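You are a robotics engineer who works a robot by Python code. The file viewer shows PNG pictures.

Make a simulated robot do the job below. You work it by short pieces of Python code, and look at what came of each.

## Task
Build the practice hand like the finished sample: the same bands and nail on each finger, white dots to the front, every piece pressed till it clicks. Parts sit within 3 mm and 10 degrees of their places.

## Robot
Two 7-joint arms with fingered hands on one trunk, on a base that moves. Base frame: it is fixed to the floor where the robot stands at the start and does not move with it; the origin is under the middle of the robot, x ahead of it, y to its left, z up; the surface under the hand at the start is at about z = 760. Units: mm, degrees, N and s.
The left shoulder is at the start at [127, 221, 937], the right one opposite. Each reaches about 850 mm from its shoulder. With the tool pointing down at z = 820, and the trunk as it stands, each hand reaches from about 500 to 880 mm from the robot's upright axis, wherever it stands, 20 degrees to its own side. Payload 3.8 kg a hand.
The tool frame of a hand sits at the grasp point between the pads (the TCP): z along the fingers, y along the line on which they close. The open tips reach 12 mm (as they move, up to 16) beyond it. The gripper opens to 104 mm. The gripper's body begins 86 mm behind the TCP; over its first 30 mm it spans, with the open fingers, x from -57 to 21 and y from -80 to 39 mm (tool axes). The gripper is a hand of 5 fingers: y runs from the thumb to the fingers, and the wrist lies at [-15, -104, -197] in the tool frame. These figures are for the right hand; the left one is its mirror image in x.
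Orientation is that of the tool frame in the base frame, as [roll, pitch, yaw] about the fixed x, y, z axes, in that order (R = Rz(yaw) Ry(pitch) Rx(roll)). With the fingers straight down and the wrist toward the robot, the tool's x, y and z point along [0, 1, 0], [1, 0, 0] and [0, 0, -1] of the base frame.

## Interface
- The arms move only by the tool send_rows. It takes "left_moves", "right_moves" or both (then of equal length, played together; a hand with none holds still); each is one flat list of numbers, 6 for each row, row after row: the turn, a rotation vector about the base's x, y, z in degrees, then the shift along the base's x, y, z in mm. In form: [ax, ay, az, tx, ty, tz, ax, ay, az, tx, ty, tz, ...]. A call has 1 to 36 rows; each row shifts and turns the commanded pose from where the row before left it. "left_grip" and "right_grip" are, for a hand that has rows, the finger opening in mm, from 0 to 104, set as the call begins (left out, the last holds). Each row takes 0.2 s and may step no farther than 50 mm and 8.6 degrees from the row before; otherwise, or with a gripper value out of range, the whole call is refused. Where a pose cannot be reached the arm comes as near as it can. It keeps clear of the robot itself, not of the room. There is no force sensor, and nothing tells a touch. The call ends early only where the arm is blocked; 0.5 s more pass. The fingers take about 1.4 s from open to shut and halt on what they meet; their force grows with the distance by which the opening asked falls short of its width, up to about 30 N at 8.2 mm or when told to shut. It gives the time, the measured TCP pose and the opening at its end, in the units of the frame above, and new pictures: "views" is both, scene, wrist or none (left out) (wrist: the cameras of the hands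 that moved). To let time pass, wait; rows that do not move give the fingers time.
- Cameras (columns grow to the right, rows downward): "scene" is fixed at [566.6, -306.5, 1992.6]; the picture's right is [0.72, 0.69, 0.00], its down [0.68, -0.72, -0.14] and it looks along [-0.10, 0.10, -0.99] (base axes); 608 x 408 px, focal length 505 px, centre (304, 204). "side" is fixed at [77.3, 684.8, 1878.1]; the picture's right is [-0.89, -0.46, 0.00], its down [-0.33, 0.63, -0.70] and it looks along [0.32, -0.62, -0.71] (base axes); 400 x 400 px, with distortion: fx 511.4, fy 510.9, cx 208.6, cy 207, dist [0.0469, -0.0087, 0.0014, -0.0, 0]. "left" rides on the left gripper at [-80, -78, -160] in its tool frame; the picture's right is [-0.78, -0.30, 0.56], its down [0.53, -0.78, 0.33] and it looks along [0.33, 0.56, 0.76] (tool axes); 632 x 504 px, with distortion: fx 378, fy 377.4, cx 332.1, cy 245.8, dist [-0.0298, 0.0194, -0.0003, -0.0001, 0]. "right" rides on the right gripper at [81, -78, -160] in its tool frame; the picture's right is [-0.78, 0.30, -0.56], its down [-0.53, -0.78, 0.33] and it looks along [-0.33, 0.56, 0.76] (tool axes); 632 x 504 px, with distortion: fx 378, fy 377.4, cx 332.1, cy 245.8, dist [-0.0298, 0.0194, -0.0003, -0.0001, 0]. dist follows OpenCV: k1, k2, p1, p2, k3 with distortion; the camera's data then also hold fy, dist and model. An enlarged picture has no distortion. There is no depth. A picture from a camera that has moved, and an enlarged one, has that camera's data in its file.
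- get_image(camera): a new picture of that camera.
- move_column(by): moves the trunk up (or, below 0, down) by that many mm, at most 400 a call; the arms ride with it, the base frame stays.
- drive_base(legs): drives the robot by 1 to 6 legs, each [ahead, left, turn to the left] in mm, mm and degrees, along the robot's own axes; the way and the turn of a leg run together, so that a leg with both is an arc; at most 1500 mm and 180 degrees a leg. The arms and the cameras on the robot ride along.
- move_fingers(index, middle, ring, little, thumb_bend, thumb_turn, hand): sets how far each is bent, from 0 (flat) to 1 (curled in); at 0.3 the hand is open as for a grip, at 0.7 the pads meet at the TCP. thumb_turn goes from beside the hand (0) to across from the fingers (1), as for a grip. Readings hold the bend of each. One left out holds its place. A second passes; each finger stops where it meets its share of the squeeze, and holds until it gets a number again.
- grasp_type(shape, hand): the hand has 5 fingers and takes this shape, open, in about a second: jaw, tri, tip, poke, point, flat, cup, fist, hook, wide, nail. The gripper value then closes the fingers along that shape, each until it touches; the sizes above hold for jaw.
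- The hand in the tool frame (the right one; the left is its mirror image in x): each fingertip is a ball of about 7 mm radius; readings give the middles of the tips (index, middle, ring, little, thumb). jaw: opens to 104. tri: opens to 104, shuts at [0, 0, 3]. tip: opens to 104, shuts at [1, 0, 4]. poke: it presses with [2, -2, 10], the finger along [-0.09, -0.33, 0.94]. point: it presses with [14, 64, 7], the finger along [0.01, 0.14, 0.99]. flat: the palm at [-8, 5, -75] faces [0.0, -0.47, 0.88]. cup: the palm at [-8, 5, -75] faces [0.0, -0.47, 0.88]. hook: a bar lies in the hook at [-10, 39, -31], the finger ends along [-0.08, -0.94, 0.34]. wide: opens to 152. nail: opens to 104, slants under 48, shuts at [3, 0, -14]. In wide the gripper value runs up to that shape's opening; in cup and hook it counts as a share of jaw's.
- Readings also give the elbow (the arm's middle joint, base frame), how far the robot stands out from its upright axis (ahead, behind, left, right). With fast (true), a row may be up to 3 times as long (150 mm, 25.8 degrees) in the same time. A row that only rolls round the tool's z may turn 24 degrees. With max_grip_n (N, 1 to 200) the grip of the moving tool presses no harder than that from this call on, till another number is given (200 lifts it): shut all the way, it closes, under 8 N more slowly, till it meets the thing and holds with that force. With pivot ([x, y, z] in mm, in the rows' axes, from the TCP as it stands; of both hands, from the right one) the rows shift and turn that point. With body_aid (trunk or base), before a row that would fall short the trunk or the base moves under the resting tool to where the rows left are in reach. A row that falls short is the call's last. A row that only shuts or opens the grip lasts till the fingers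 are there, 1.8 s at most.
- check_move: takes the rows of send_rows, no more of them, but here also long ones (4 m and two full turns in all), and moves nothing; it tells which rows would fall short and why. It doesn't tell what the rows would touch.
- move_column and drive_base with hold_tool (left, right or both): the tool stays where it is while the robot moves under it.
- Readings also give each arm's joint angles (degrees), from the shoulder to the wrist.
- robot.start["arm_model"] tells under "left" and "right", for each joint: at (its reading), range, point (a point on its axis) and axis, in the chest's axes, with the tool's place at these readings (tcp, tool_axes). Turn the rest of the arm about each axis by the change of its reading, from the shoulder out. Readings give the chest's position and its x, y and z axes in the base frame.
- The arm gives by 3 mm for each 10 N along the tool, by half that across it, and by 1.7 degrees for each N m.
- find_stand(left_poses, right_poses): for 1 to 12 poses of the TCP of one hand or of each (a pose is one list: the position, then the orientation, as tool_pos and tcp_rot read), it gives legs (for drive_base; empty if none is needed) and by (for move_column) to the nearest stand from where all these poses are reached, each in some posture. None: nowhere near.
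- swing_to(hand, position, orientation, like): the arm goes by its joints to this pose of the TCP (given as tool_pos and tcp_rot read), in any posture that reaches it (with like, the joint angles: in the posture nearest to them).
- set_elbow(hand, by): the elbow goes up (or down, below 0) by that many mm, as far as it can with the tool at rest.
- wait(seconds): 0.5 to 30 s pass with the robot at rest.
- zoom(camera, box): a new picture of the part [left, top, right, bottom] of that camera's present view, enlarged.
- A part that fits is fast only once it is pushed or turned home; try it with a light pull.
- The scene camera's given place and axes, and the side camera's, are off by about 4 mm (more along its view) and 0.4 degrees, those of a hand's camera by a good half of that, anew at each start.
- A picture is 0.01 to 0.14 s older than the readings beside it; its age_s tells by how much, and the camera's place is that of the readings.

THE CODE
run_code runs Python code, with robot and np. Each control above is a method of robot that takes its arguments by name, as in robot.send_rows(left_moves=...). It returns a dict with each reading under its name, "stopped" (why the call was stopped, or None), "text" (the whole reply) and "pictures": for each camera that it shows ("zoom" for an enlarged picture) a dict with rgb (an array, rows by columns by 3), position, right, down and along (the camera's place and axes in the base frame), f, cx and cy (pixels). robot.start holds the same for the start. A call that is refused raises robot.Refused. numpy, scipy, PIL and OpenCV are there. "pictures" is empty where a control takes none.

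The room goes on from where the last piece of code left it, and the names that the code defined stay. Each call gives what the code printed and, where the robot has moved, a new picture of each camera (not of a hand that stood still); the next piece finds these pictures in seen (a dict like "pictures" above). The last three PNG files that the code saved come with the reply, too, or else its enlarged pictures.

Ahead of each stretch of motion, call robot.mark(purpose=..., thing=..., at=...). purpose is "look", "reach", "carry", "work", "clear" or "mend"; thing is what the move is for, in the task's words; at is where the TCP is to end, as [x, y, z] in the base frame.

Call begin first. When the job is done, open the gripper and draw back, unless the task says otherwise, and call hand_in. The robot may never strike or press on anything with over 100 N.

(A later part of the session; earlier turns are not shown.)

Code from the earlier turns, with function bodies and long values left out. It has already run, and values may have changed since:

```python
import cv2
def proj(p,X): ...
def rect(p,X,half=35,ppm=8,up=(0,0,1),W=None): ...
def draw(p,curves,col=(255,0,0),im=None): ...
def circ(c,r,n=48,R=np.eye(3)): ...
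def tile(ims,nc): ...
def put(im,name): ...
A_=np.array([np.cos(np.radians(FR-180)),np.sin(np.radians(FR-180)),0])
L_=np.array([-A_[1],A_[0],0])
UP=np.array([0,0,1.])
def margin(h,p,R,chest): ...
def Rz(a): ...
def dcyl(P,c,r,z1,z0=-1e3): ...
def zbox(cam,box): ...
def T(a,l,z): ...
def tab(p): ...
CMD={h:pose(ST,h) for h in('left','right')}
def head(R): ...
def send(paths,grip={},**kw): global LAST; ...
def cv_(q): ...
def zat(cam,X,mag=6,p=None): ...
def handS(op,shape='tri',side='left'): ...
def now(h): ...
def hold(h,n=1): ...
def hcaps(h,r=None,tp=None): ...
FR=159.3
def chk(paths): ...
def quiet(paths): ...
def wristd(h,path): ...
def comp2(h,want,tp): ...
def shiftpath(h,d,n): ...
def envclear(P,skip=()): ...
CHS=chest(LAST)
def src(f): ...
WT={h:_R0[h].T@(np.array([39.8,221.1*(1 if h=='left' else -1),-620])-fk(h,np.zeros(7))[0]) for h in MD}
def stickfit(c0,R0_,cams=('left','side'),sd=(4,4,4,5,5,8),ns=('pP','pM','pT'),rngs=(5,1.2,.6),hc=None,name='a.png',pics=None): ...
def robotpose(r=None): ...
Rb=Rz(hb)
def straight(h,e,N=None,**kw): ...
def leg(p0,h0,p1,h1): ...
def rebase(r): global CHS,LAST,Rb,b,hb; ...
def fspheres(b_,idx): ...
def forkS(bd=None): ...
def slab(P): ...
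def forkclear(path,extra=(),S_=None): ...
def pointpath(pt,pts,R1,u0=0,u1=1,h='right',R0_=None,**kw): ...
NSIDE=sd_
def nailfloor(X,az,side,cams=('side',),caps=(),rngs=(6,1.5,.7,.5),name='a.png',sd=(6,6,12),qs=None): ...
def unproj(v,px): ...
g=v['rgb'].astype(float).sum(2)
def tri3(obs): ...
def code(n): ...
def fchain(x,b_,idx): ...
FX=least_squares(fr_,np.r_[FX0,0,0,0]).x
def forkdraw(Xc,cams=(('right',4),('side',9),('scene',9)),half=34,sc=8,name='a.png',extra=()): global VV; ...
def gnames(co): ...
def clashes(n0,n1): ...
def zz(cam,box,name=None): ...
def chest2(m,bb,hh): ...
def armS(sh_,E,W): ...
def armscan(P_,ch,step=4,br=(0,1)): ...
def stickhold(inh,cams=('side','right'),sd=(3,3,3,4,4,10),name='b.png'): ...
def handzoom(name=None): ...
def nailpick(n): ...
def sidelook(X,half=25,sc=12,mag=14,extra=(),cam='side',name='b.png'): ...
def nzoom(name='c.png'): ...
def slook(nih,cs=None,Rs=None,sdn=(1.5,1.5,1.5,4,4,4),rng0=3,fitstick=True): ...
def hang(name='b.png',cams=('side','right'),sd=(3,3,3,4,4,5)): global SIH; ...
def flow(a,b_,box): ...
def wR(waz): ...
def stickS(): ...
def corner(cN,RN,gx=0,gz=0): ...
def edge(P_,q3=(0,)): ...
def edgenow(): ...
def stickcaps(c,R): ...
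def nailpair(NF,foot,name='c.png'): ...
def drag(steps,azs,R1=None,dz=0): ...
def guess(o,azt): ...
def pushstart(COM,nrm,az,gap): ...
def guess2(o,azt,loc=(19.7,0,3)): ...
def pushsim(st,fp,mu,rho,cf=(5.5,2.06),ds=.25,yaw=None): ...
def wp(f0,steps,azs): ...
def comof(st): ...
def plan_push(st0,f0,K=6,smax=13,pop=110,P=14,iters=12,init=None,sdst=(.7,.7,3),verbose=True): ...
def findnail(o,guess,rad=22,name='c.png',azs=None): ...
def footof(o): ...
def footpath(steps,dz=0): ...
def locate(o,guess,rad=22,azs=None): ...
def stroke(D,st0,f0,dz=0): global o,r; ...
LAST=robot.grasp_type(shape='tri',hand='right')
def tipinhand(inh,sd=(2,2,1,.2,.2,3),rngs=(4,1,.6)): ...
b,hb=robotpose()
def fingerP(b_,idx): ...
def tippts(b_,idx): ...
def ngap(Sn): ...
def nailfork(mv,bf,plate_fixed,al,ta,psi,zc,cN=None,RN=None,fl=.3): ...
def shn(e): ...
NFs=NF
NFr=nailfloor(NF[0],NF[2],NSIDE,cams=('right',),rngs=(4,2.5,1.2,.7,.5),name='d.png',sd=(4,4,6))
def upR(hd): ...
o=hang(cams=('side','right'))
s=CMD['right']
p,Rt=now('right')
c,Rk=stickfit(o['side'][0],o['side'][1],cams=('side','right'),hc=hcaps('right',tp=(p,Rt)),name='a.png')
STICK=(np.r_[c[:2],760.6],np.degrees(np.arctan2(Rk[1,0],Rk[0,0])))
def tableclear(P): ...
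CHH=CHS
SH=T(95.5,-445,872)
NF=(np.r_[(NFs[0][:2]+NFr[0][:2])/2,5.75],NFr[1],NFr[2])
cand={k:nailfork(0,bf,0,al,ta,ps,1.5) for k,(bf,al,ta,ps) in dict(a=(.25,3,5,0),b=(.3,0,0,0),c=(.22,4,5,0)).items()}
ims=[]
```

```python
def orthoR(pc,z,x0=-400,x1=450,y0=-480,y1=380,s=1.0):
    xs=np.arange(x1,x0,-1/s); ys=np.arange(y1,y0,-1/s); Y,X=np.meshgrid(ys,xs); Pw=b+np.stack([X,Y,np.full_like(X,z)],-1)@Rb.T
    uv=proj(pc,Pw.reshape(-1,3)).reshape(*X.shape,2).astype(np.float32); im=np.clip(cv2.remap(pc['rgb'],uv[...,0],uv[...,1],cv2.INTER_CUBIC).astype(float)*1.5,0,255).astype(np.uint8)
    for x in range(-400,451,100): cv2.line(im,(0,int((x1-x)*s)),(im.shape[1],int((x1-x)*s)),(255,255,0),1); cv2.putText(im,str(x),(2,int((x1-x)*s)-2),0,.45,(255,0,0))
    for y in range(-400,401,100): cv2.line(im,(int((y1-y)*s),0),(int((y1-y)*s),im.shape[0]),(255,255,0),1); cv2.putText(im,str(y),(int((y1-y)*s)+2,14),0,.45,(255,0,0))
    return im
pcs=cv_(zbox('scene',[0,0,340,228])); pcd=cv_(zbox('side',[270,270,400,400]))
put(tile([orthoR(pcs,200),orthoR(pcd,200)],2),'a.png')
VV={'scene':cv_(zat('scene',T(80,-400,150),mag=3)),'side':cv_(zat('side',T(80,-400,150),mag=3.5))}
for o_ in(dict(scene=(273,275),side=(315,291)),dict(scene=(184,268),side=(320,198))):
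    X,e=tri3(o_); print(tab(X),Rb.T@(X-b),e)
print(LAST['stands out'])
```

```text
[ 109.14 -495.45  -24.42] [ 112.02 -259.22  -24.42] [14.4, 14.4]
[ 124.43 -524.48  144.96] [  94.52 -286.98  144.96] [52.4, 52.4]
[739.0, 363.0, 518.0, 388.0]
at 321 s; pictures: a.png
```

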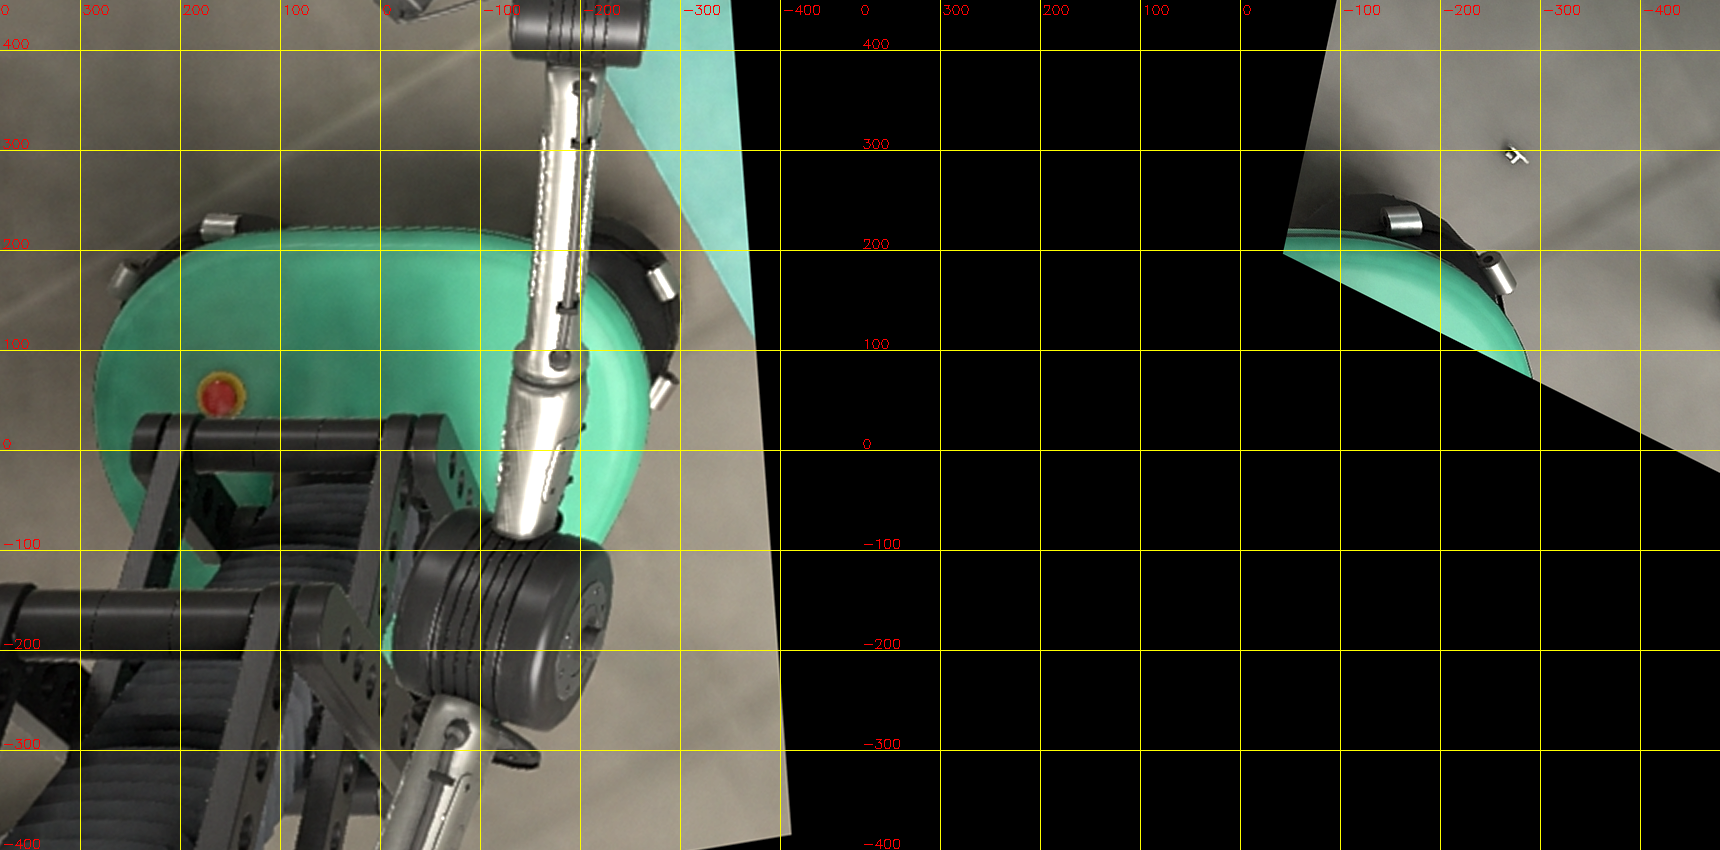

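```python
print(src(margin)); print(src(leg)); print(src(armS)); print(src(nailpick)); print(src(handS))
E_=nailfork(0,.25,0,3,5,0,1.5,fl=1.1); print(shn(E_))
OUT=np.array([(222,0),(222,-100),(243,-145),(243,-180),(215,-225),(192,-272),(165,-292),(110,-297),(70,-300),(35,-285),(-50,-245),(-150,-180)],float)
def dbase(Xr):
    d=[]
    for x in Xr:
        ds=[np.linalg.norm(x[:2]-(a+(c-a)*np.clip((x[:2]-a)@(c-a)/((c-a)@(c-a)),0,1))) for a,c in zip(OUT[:-1],OUT[1:])]
        ins=cv2.pointPolygonTest(np.r_[OUT,[(-150,0)]].astype(np.float32),(float(x[0]),float(x[1])),False)>0
        d.append((-1 if ins else 1)*min(ds)-x[3])
    return np.array(d)
FS=forkS([.25,.08]); Wd=np.c_[FS[:,:3]@E_['R'].T+E_['p'],FS[:,3]]
for hd in(60,70,80,90,100):
    hh=hd+FR-180; best=[]
    for ang in range(-90,11,5):
        for rr in(100,110,120):
            wr=np.array([152+rr*np.cos(np.radians(ang)),-222+rr*np.sin(np.radians(ang)),0]); bb=E_['W']*[1,1,0]-Rz(hh)@wr
            d=dbase(np.c_[(Wd[:,:3]-bb)@Rz(hh),Wd[:,3]]); best.append((round(d.min()),ang,rr,tab(bb).round()[:2].tolist(),round(np.hypot(rr,872-E_['W'][2]),1)))
    print(hd,[max([x for x in best if x[2]==rr]) for rr in(100,110,120)])
print('left elbow',Rb.T@(np.array(LAST['left_elbow'])-b),'left tcp',Rb.T@(CMD['left'][0]-b))
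```

```text
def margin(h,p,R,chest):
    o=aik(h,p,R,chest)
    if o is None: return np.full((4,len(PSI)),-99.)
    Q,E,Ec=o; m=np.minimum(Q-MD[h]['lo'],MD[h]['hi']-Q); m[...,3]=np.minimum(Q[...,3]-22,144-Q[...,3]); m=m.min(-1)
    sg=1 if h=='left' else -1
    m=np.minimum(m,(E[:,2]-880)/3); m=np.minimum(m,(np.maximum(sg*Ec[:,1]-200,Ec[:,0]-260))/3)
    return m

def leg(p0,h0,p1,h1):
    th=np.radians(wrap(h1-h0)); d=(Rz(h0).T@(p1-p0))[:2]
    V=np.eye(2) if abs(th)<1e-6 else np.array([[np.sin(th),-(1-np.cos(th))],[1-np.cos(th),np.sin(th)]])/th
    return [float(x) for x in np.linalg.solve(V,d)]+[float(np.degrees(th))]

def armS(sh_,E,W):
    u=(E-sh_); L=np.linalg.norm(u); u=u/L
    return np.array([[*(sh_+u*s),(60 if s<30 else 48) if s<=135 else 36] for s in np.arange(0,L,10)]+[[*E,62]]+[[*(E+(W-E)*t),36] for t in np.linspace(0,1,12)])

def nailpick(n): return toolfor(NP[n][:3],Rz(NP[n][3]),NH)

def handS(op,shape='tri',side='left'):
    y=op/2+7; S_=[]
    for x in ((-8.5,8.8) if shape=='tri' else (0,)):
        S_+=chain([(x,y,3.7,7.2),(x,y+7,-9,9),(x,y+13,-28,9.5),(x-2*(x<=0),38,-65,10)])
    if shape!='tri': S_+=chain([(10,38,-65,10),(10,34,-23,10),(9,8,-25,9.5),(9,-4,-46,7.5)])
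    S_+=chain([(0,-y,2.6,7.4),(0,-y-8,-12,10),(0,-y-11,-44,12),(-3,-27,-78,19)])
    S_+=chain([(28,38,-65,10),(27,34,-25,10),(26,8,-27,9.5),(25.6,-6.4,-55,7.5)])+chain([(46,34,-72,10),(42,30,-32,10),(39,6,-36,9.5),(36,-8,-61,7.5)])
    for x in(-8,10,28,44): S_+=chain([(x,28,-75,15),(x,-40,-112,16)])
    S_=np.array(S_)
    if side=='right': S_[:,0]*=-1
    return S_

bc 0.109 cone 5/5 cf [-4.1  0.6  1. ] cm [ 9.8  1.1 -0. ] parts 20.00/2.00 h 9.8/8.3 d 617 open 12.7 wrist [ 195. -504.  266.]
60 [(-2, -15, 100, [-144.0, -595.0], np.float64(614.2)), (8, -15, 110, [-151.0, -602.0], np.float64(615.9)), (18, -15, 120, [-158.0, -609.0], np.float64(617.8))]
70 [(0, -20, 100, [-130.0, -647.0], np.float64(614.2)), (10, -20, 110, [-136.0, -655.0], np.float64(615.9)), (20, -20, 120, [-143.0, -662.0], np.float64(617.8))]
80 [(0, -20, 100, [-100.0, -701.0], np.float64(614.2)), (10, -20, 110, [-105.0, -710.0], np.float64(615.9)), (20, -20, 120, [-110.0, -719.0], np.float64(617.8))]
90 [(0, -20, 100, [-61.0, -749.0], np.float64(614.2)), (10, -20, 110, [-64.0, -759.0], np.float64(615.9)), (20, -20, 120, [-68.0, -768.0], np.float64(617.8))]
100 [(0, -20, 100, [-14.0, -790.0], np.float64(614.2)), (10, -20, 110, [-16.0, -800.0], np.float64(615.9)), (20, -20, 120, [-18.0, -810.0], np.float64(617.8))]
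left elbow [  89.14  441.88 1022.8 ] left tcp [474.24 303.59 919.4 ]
at 321 s; pictures: none, as the robot has not moved
```

```python
hh=hb; wr=np.array([152+108*np.cos(np.radians(-20)),-222+108*np.sin(np.radians(-20)),0]); b4=E_['W']*[1,1,0]-Rz(hh)@wr; print(tab(b4),leg(b,hb,b4,hh))
print('cam',Rz(hh).T@(E_['p']+E_['R']@[81,-78,-160]-b4))
chL=chest2(636,b4,hh); chL=(chL[0]+UP*2.7,chL[1]); chH=(CHH[0]+b4-b,CHH[1])
armscan((E_['p'],E_['R']),chL,3,(0,))
FN=(E_['R'].T@(NF[0]-E_['p']),E_['R'].T@NF[1]); print('nail in tool',FN)
def layP(a,l,az,dz=0):
    R=Rz(az-(NF[2]-FR+180))@E_['R']; return T(a,l,760.6+5.75+dz)-R@FN[0],R
for az in(-74,-100,-120,-135,-150,-165,-180):
    P_=layP(415,-290,az); m=margin('right',*P_,chH); S_=np.c_[FS[:,:3]@P_[1].T+P_[0],FS[:,3]]; sh_=chH[0]+chH[1]@[39.6,-221.1,0]
    print(az,'head',round(head(P_[1])),'margin',m[0].max().round(),'d',np.linalg.norm(P_[0]+P_[1]@WT['right']-sh_).round(),envclear(S_))
```

```text
[-155.87 -593.58    0.  ] [-105.47061379399352, -78.78071338776766, 0.0]
cam [ 268.16 -171.44  207.5 ]
shoulder [ 113. -571.  873.] wrist [ 195. -504.  266.] d 616.6
0 0 [ 23.   4.   0.  27. -21. -15.  26.] elbow [ 130. -577.  580.] lim 27.0 edge 187.0
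0 15 [ 24.  -0.  15.  27. -24. -14.  13.] elbow [ 121. -570.  580.] lim 23.0 edge 191.0
0 30 [ 25.  -4.  29.  27. -26. -13.   0.] elbow [ 114. -561.  580.] lim 19.0 edge 194.0
0 45 [ 27.  -7.  44.  27. -26. -11. -14.] elbow [ 110. -550.  581.] lim 16.0 edge 196.0
0 60 [ 30.  -9.  59.  27. -24. -10. -31.] elbow [ 108. -539.  582.] lim 14.0 edge 196.0
0 75 [ 34. -10.  74.  27. -19.  -8. -51.] elbow [ 109. -528.  583.] lim 13.0 edge 196.0
0 90 [ 38. -11.  89.  27. -11.  -8. -74.] elbow [ 113. -517.  585.] lim 12.0 edge 194.0
0 105 [  41.  -10.  104.   27.    0.   -7. -100.] elbow [ 120. -508.  587.] lim 13.0 edge 191.0
0 120 [  45.   -9.  120.   27.   11.   -8. -126.] elbow [ 129. -501.  589.] lim 14.0 edge 187.0
0 135 [  48.   -7.  135.   27.   20.   -8. -149.] elbow [ 140. -497.  591.] lim 12.0 edge 182.0
0 150 [  50.   -4.  149.   27.   24.  -10. -169.] elbow [ 151. -495.  592.] lim -2.0 edge 177.0
0 225 [  48.   13. -137.   27.   17.  -16.  123.] elbow [ 193. -528.  594.] lim 10.0 edge 145.0
0 240 [  45.   16. -122.   27.   13.  -17.  112.] elbow [ 195. -539.  593.] lim 25.0 edge 144.0
0 255 [  42.   17. -106.   27.    9.  -18.  101.] elbow [ 194. -550.  592.] lim 40.0 edge 146.0
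0 270 [ 38.  18. -91.  27.   5. -18.  91.] elbow [ 189. -561.  590.] lim 41.0 edge 150.0
0 285 [ 34.  17. -75.  27.  -0. -18.  80.] elbow [ 183. -570.  588.] lim 40.0 edge 157.0
0 300 [ 31.  16. -59.  27.  -5. -18.  70.] elbow [ 174. -577.  586.] lim 39.0 edge 165.0
0 315 [ 28.  14. -44.  27.  -9. -18.  59.] elbow [ 163. -581.  584.] lim 37.0 edge 172.0
0 330 [ 25.  11. -29.  27. -14. -17.  48.] elbow [ 152. -583.  583.] lim 34.0 edge 177.0
0 345 [ 24.   7. -14.  27. -18. -16.  37.] elbow [ 141. -581.  581.] lim 30.0 edge 182.0
nail in tool (array([ 0.64, 79.59, -0.16]), array([[-0.61, -0.08, -0.79],
       [ 0.69, -0.54, -0.47],
       [-0.39, -0.84,  0.38]]))
-74 head 49 margin 46.0 d 493.0 (np.float64(65.41631374238483), 'palm')
-100 head 23 margin 43.0 d 508.0 (np.float64(67.61032990030242), 'palm')
-120 head 3 margin 40.0 d 527.0 (np.float64(72.34370212535697), 'palm')
-135 head -12 margin 39.0 d 544.0 (np.float64(76.35609305152126), 'palm')
-150 head -27 margin 37.0 d 561.0 (np.float64(72.71317669773036), 'palm')
-165 head -42 margin 32.0 d 579.0 (np.float64(63.83014965072478), 'palm')
-180 head -57 margin 23.0 d 595.0 (np.float64(39.21027175664329), 'palm')
at 321 s; pictures: none, as the robot has not moved
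```

```python
Pc=(E_['p']-(b4-b)+UP*(280+75),E_['R']); print(tab(Pc[0]))
s=CMD['right']; Z0=np.zeros(3)
path=pointpath(Z0,[s[0]+UP*90,T(330,-45,960),T(215,-60,860),T(215,-200,600),Pc[0]+T(0,40,60),Pc[0]],Pc[1],u0=.12,v0=10,v1=10,vmax=48,acc=12)
S_=np.r_[handS(37,'tri','right'),[(81,-78,-160,22),(-15,-104,-197,42),(-15,-45,-125,38)]]
print(len(path),[tab(x[0]).round().tolist() for x in path],wristd('right',path).round())
forkclear(path,S_=S_); print(chk({'right':path}))
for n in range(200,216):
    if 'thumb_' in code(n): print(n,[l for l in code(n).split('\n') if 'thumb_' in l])
```

```text
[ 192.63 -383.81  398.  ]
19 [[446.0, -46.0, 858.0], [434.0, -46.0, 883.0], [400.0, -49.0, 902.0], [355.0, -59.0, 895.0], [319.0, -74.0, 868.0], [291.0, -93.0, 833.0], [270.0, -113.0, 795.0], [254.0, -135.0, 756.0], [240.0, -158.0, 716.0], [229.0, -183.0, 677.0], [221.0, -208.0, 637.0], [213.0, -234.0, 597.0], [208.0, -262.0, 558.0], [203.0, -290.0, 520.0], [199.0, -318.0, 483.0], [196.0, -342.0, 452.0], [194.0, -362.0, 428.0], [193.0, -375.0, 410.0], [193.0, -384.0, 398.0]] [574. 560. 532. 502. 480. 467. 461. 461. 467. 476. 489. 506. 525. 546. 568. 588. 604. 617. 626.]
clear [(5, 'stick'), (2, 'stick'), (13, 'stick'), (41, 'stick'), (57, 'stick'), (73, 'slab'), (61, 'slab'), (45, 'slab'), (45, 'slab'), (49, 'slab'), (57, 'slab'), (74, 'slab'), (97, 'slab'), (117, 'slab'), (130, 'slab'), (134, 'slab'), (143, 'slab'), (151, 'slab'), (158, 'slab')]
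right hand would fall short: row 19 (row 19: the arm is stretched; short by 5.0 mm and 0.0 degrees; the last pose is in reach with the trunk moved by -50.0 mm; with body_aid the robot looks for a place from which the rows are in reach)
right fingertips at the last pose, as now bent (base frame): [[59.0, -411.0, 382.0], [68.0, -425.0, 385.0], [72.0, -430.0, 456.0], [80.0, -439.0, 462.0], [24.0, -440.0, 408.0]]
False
at 321 s; pictures: scene, side
```

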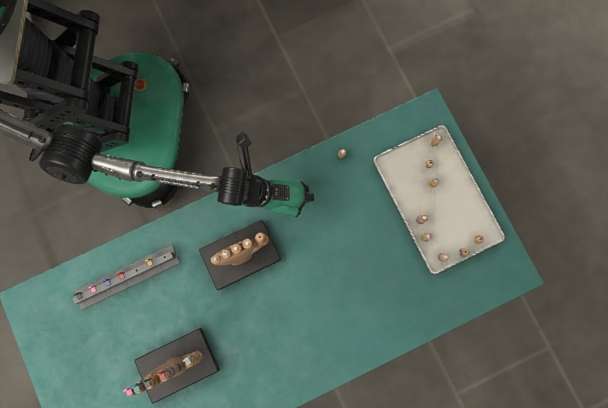

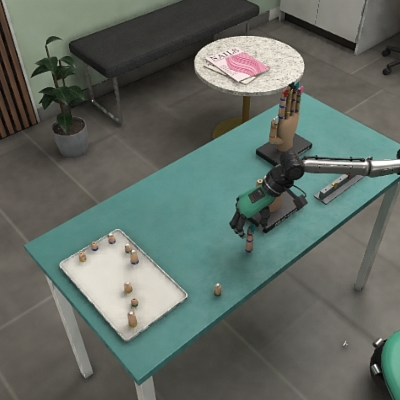

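```python
Pc=(E_['p']-(b4-b)+UP*(280+110),E_['R']); s=CMD['right']
up=[(s[0]+UP*z,s[1]) for z in(12,32)]; CMD['right']=up[-1]
p2=pointpath(Z0,[up[-1][0]+UP*55,T(330,-45,950),T(215,-60,860),T(215,-200,600),Pc[0]+T(0,40,60),Pc[0]],Pc[1],u0=.1,v0=24,v1=10,vmax=48,acc=12); CMD['right']=s; path=up+p2
print(len(path),wristd('right',path).round())
assert forkclear(path,S_=S_)>4 and chk({'right':path})
robot.mark(purpose='mend',thing='white nail on the floor (go down to pick it up)',at=[float(x) for x in Pc[0]])
r=send({'right':path}); edgenow()
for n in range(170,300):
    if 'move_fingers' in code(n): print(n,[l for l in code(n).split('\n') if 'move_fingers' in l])
```

```text
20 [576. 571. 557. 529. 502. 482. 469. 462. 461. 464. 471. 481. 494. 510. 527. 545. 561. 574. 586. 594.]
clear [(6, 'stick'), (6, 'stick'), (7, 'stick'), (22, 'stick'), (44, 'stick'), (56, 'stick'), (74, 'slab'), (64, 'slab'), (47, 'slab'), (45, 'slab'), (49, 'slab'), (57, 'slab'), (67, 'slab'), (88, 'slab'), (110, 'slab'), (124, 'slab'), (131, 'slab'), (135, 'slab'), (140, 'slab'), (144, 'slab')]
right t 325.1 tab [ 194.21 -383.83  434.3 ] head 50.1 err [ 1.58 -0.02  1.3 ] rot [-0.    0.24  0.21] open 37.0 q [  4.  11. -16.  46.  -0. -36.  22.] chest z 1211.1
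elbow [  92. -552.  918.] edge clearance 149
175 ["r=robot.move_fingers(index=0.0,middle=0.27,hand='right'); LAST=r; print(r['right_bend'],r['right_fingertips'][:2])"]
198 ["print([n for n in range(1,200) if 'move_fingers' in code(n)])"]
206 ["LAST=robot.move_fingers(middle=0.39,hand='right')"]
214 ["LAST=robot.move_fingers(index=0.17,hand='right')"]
at 325 s; pictures: scene, right, side
```

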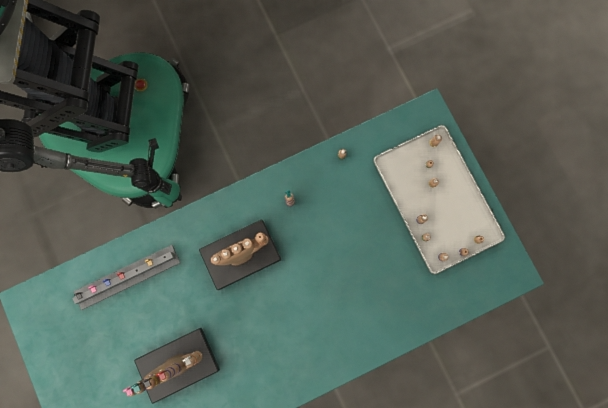

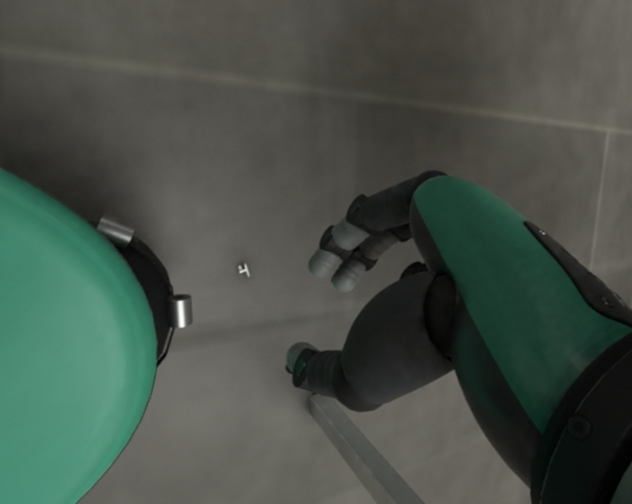

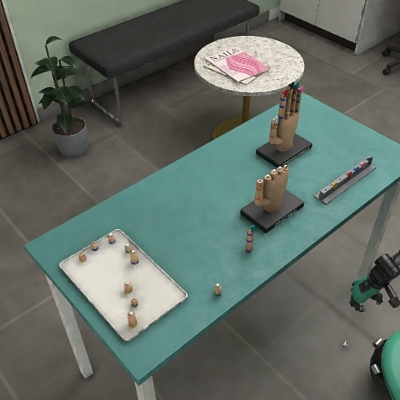

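```python
b,hb=robotpose(); lg=leg(b,hb,b4,hh); print(lg)
robot.mark(purpose='mend',thing='white nail on the floor (go down to pick it up)',at=[float(x) for x in E_['p']+UP*110])
r=robot.drive_base(legs=[lg]); rebase(r)
assert r['stopped'] is None
r=robot.move_column(by=-280); rebase(r); SH=CHS[0]+CHS[1]@[39.6,-221.1,0]; print(tab(SH)); edgenow()
LAST=robot.move_fingers(index=0.25,middle=0.05,ring=0.95,little=0.95,thumb_bend=0.85,hand='right'); print(LAST['right_bend'],LAST['right_fingertips'])
```

```text
[-105.39322977302085, -78.84405147503043, 0.0]
robot [-156.1 -596.8    0. ] rel heading 59.9 chest [-361.9, -506.4, 1209.8] [0.7726, 0.6296, -0.0823] [-282.0, 175.0] stopped None
left t 327.1 tab [-182.81  -29.95  921.8 ] head 26.8 err [0. 0. 0.] rot [0. 0. 0.] open 28.0 q [  13.   50.   -1.  110. -116.   75.  164.] chest z 1209.8
right t 327.1 tab [ 208.84 -514.49  434.5 ] head 50.0 err [0. 0. 0.] rot [0. 0. 0.] open 37.0 q [  4.  11. -16.  46.  -0. -36.  23.] chest z 1209.8
robot [-156.2 -596.8    0. ] rel heading 59.9 chest [-266.1, -428.3, 894.4] [0.6686, 0.545, -0.5059] [-2.0, 455.0] stopped None
left t 331.1 tab [-184.04  -30.95  642.8 ] head 26.8 err [0. 0. 0.] rot [0. 0. 0.] open 28.0 q [   9.   50.   31.  135. -108.   82.  169.] chest z 894.4
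right t 331.1 tab [ 209.91 -514.2   154.7 ] head 50.1 err [0. 0. 0.] rot [0. 0. 0.] open 37.0 q [ -1.  11.  -6.  82.  -5. -43.  20.] chest z 894.4
[ 110.87 -576.1   874.38]
elbow [  93. -710.  614.] edge clearance 203
[0.42, 0.41, 0.96, 0.97, 0.84, 1.0] [[6.0, 43.3, 4.4], [-9.8, 43.1, 6.4], [-24.8, -12.5, -55.7], [-35.4, -11.3, -62.1], [3.5, 4.4, -5.1]]
at 332 s; pictures: scene, right, left, side
```

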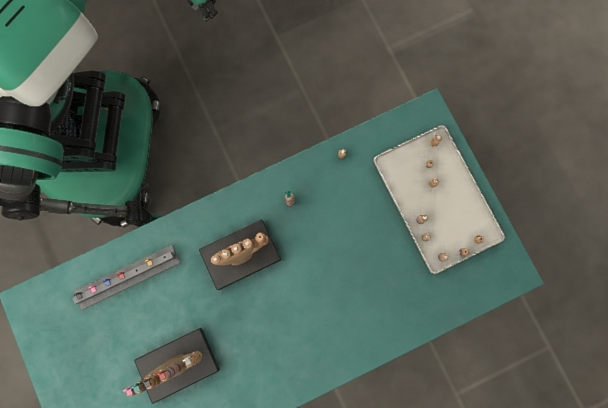

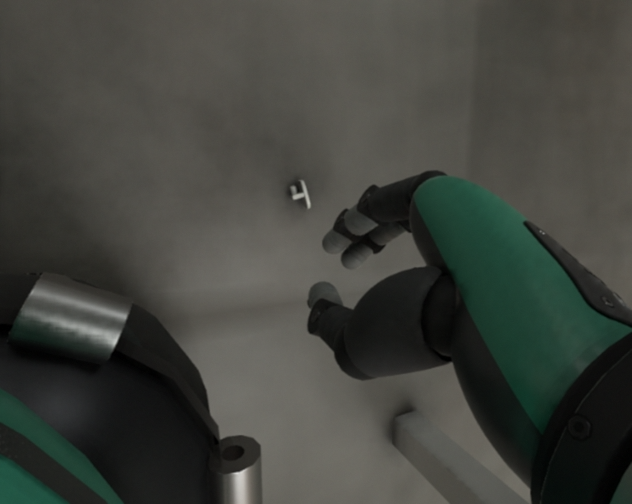

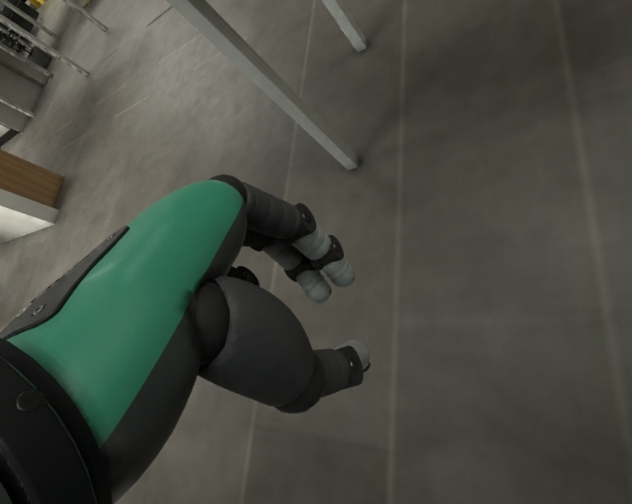

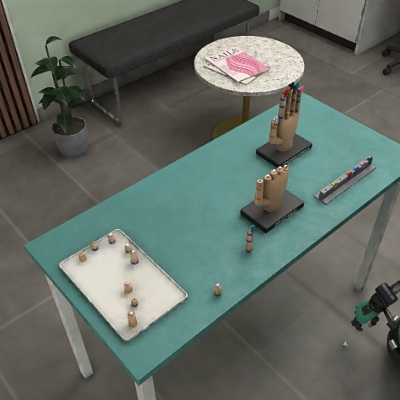

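```python
NFr=nailfloor(NF[0],NF[2],NSIDE,cams=('right',),rngs=(5,2.5,1.2,.7,.5),name='d.png',sd=(5,5,6))
g=robot.get_image(camera='right'); print(g.keys()); print(g.get('right_bend'),g.get('right_fingertips'),g['clock'])
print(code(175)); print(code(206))
```

```text
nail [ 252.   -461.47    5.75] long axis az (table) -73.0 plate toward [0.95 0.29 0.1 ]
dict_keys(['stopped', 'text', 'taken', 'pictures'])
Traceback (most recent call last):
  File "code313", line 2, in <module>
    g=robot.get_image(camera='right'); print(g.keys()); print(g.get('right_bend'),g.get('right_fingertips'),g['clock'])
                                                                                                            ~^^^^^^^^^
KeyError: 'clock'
at 332 s; pictures: d.png
```

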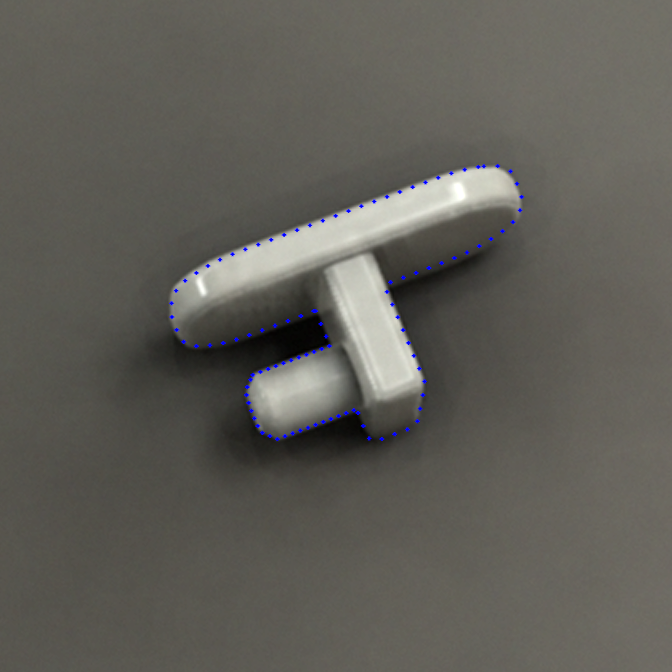

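```python
NF=NFr; E_=nailfork(0,.25,0,3,5,0,1.5,fl=1.1); print(shn(E_))
tp=now('right'); e=comp2('right',(E_['p']+UP*35-E_['pw']*0,E_['R']),tp)
path=straight('right',e,v0=12,v1=8,vmax=30); print(len(path),wristd('right',path).round(),quiet({'right':path+[(e[0]-UP*18,e[1]),(e[0]-UP*36,e[1])]}))
assert chk({'right':path})
robot.mark(purpose='mend',thing='white nail on the floor (reach to pinch it)',at=[float(x) for x in E_['p']])
r=send({'right':path},max_grip_n=8); print(LAST['right_bend'],LAST['right_fingertips'])
```

```text
bc 0.109 cone 5/5 cf [-4.1  0.6  1. ] cm [ 9.8  1.1 -0. ] parts 20.00/2.00 h 9.8/8.3 d 618 open 12.7 wrist [ 194. -504.  266.]
4 [527. 553. 574. 586.] every row is in reach
right fingertips at the last pose, as now bent (base frame): [[41.0, -533.0, 16.0], [49.0, -547.0, 16.0], [34.0, -560.0, 98.0], [42.0, -567.0, 105.0], [15.0, -548.0, 41.0]]
right t 333.8 tab [ 206.62 -515.12   77.  ] head 49.6 err [-1.68 -0.27  0.62] rot [-0.32  0.39  0.07] open 25.4 q [ 14.  10. -13.  52.  -9. -29.  28.] chest z 891.5
[0.33, 0.24, 0.95, 0.95, 0.85, 1.0] [[7.4, 57.5, 1.7], [-9.5, 69.9, 2.8], [-24.1, -14.2, -53.8], [-35.1, -14.5, -59.6], [6.5, 18.7, -11.5]]
at 334 s; pictures: scene, right, side
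```

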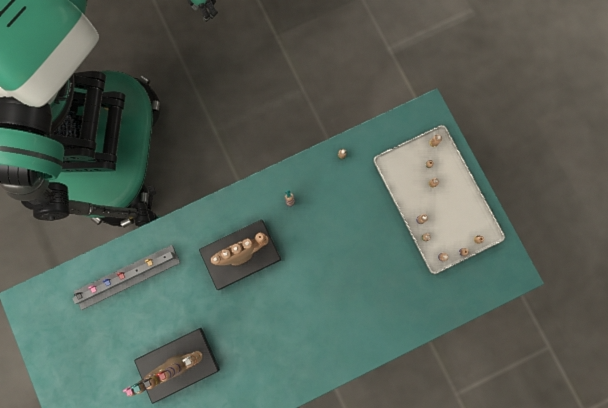

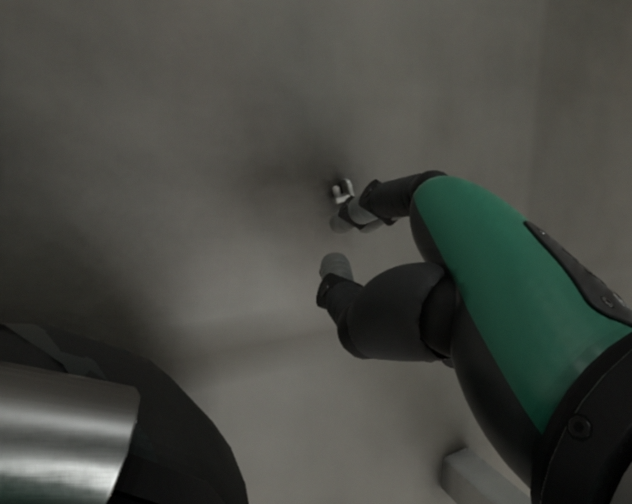

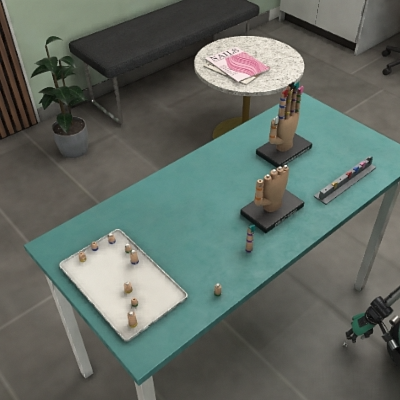

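```python
LAST=robot.wait(seconds=2.5); print(LAST['right_bend'],LAST['right_fingertips'])
p,Rt=now('right'); forkdraw(p+Rt@FN[0]-UP*15,cams=(('right',4),('side',9)),half=42,sc=9)
```

```text
[0.32, 0.09, 0.95, 0.95, 0.86, 1.0] [[5.7, 55.4, 4.7], [-11.0, 94.9, -9.8], [-24.1, -14.2, -53.8], [-35.1, -14.5, -59.6], [6.5, 18.7, -11.5]]
[0.32, 0.09, 0.95, 0.95, 0.86, 1.0] [[5.7, 55.4, 4.7], [-11.0, 94.9, -9.8]] model [ 6.  56.4  5.8] [-9.4 93.4 -9.9]
at 336 s; pictures: scene, side, a.png
```

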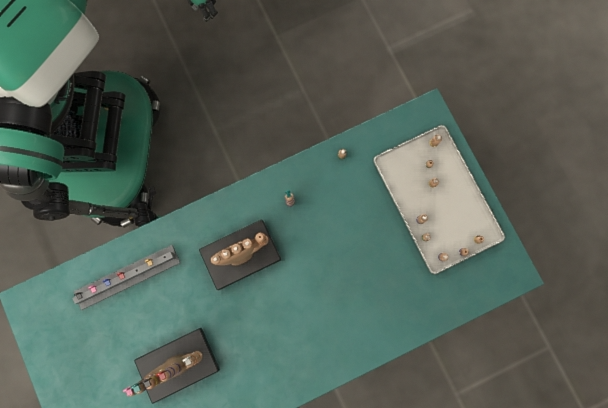

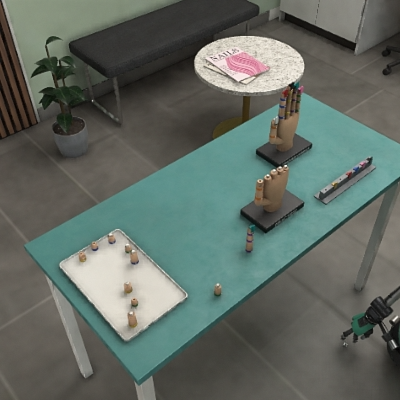

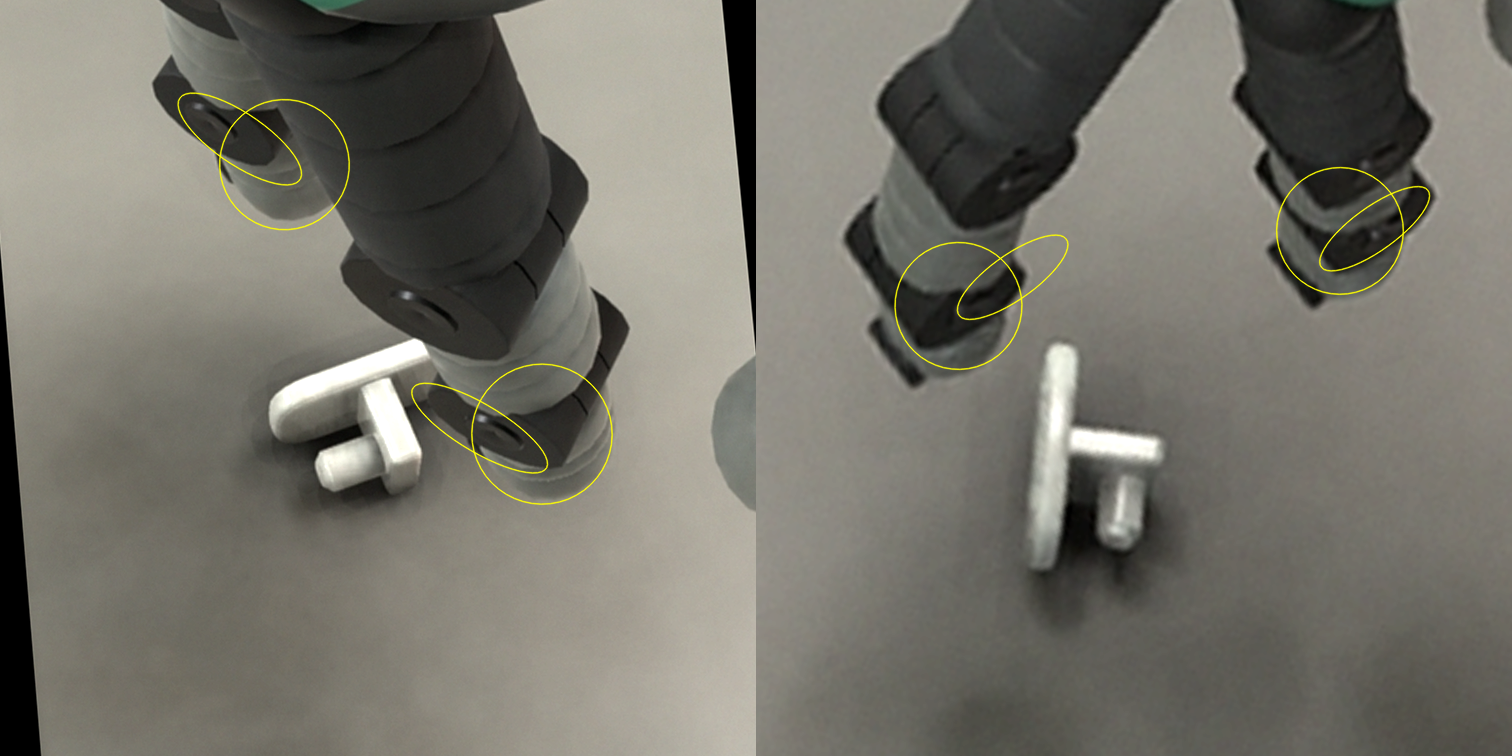

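```python
LAST=robot.move_fingers(index=0.25,middle=0.06,hand='right'); print(LAST['right_bend'],LAST['right_fingertips'][:2]); print(LAST['text'][:1500])
p,Rt=now('right'); forkdraw(p+Rt@FN[0]-UP*15,cams=(('right',4),('side',9)),half=42,sc=9)
```

```text
[0.33, 0.09, 0.95, 0.95, 0.86, 1.0] [[6.9, 54.1, 3.9], [-10.8, 94.0, -10.8]]
clock: 337.4
left_tool_pos: [-181.9, 35.6, 640.4]
left_tcp_rot: [-179.5, 0.5, 96.1]
left_opening: 28.0
left_shape: tri
left_bend: [0.59, 0.59, 0.95, 0.96, 0.59, 1.0]
left_fingertips: [[-9.4, 20.7, 4.6], [8.9, 21.2, 3.8], [24.6, -6.6, -54.9], [36.0, -8.0, -62.1], [1.2, -22.0, 3.3]]
left_joint angles: [9.3, 50.0, 31.0, 135.0, -107.6, 82.0, 168.9]
left_elbow: [-555.4, -78.1, 697.1]
right_tool_pos: [11.3, -554.9, 76.5]
right_tcp_rot: [-151.4, 8.1, 123.3]
right_opening: 23.2
right_shape: fingers
right_bend: [0.33, 0.09, 0.95, 0.95, 0.86, 1.0]
right_fingertips: [[6.9, 54.1, 3.9], [-10.8, 94.0, -10.8], [-24.1, -14.2, -53.8], [-35.1, -14.5, -59.6], [6.5, 18.7, -11.5]]
right_joint angles: [14.0, 10.5, -12.6, 52.1, -9.1, -28.7, 28.6]
right_elbow: [-113.1, -648.7, 589.3]
trunk travel left (down, up): [-2.0, 455.0]
robot x, y, heading: [-357.0, -502.9, 39.2]
stands out: [535.0, 332.0, 530.0, 359.0]
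chest position: [-266.3, -427.9, 891.5]
chest axes: [[0.6672, 0.5437, -0.5092], [-0.6318, 0.7752, -0.0001], [0.3947, 0.3217, 0.8607]]
[0.33, 0.09, 0.95, 0.95, 0.86, 1.0] [[6.9, 54.1, 3.9], [-10.8, 94.0, -10.8]] model [ 6.  54.8  6.4] [-9.4 93.4 -9.9]
at 337 s; pictures: scene, side, a.png
```

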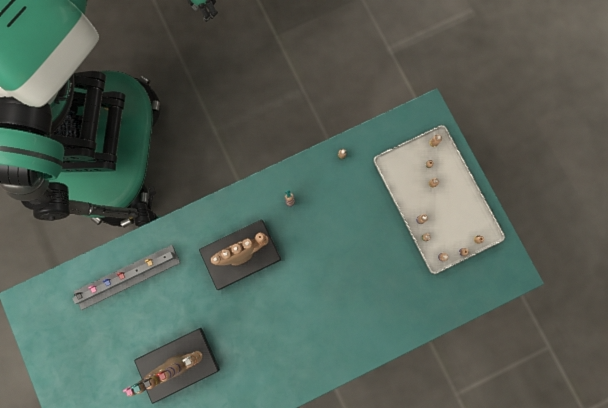

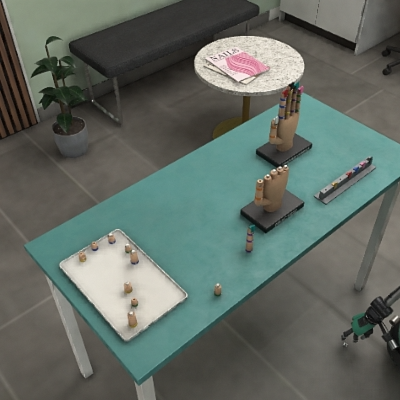

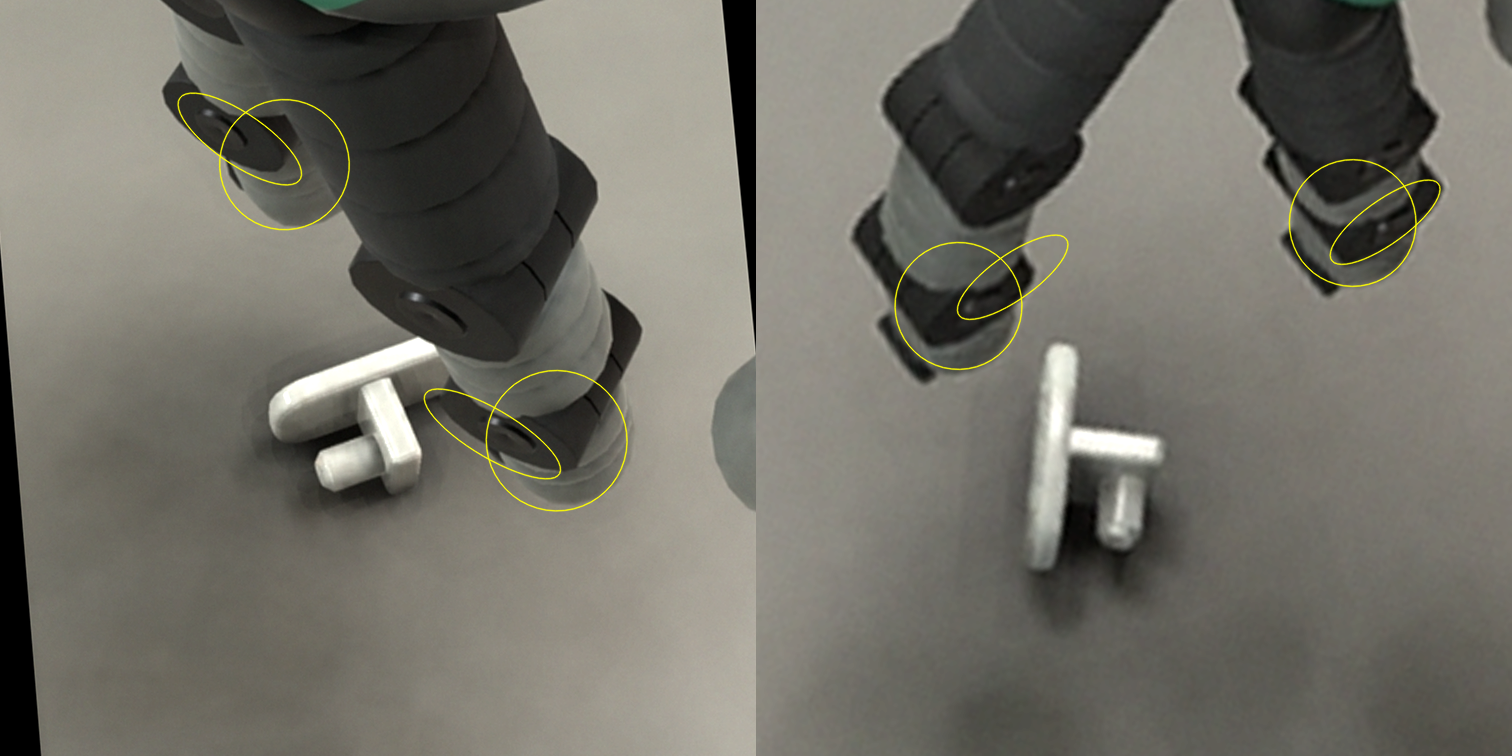

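```python
LAST=robot.move_fingers(index=0.18,hand='right'); print(LAST['right_bend'],LAST['right_fingertips'][:2])
p,Rt=now('right'); forkdraw(p+Rt@FN[0]-UP*15,cams=(('right',4),('side',9)),half=42,sc=9)
```

```text
[0.34, 0.09, 0.95, 0.95, 0.86, 1.0] [[5.7, 51.1, 4.7], [-10.8, 94.0, -10.8]]
[0.34, 0.09, 0.95, 0.95, 0.86, 1.0] [[5.7, 51.1, 4.7], [-10.8, 94.0, -10.8]] model [ 6.  53.2  6.9] [-9.4 93.4 -9.9]
at 338 s; pictures: scene, side, a.png
```

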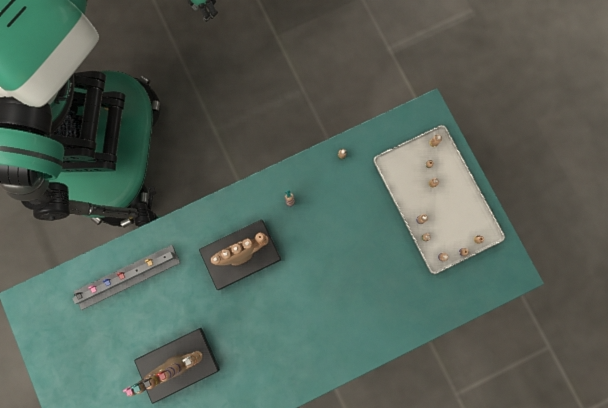

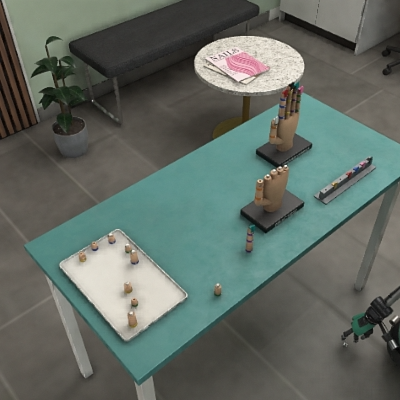

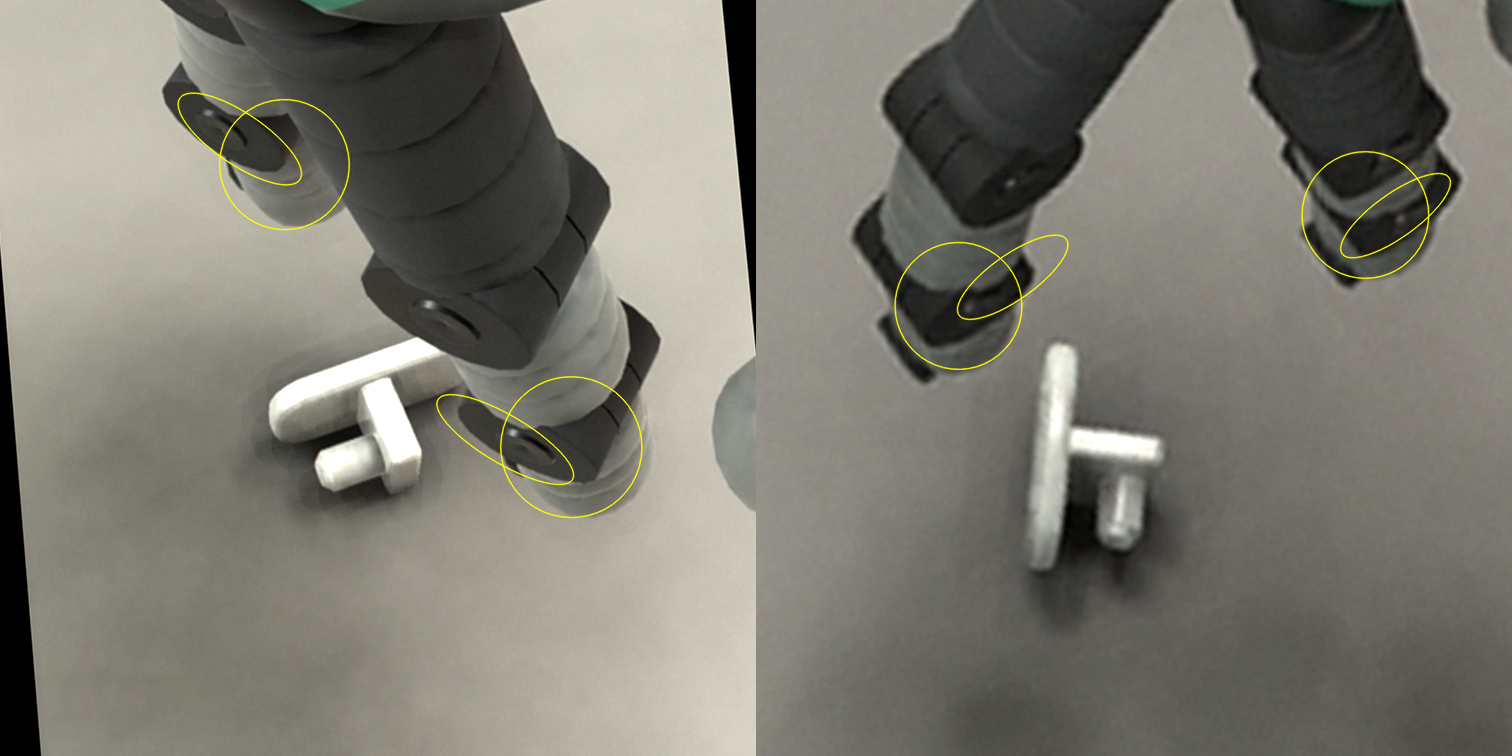

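```python
r=send({'right':shiftpath('right',-UP*12,1)},max_grip_n=30)
LAST=robot.move_fingers(index=0.25,middle=0.06,hand='right'); print(LAST['right_bend'],LAST['right_fingertips'][:2])
p,Rt=now('right'); forkdraw(p+Rt@FN[0]-UP*12,cams=(('right',4),('side',9)),half=42,sc=9)
```

```text
right t 339.0 tab [ 207.92 -514.31   64.4 ] head 49.6 err [-0.38  0.54  0.02] rot [-0.32  0.39  0.07] open 26.0 q [ 17.   9. -12.  45. -11. -25.  29.] chest z 891.5
[0.25, 0.06, 0.95, 0.95, 0.85, 1.0] [[7.1, 66.7, 0.4], [-10.5, 97.8, -12.0]]
[0.25, 0.06, 0.95, 0.95, 0.85, 1.0] [[7.1, 66.7, 0.4], [-10.5, 97.8, -12.0]] model [ 6.7 67.1  1. ] [ -9.3  97.5 -13.6]
at 340 s; pictures: scene, right, side, a.png
```

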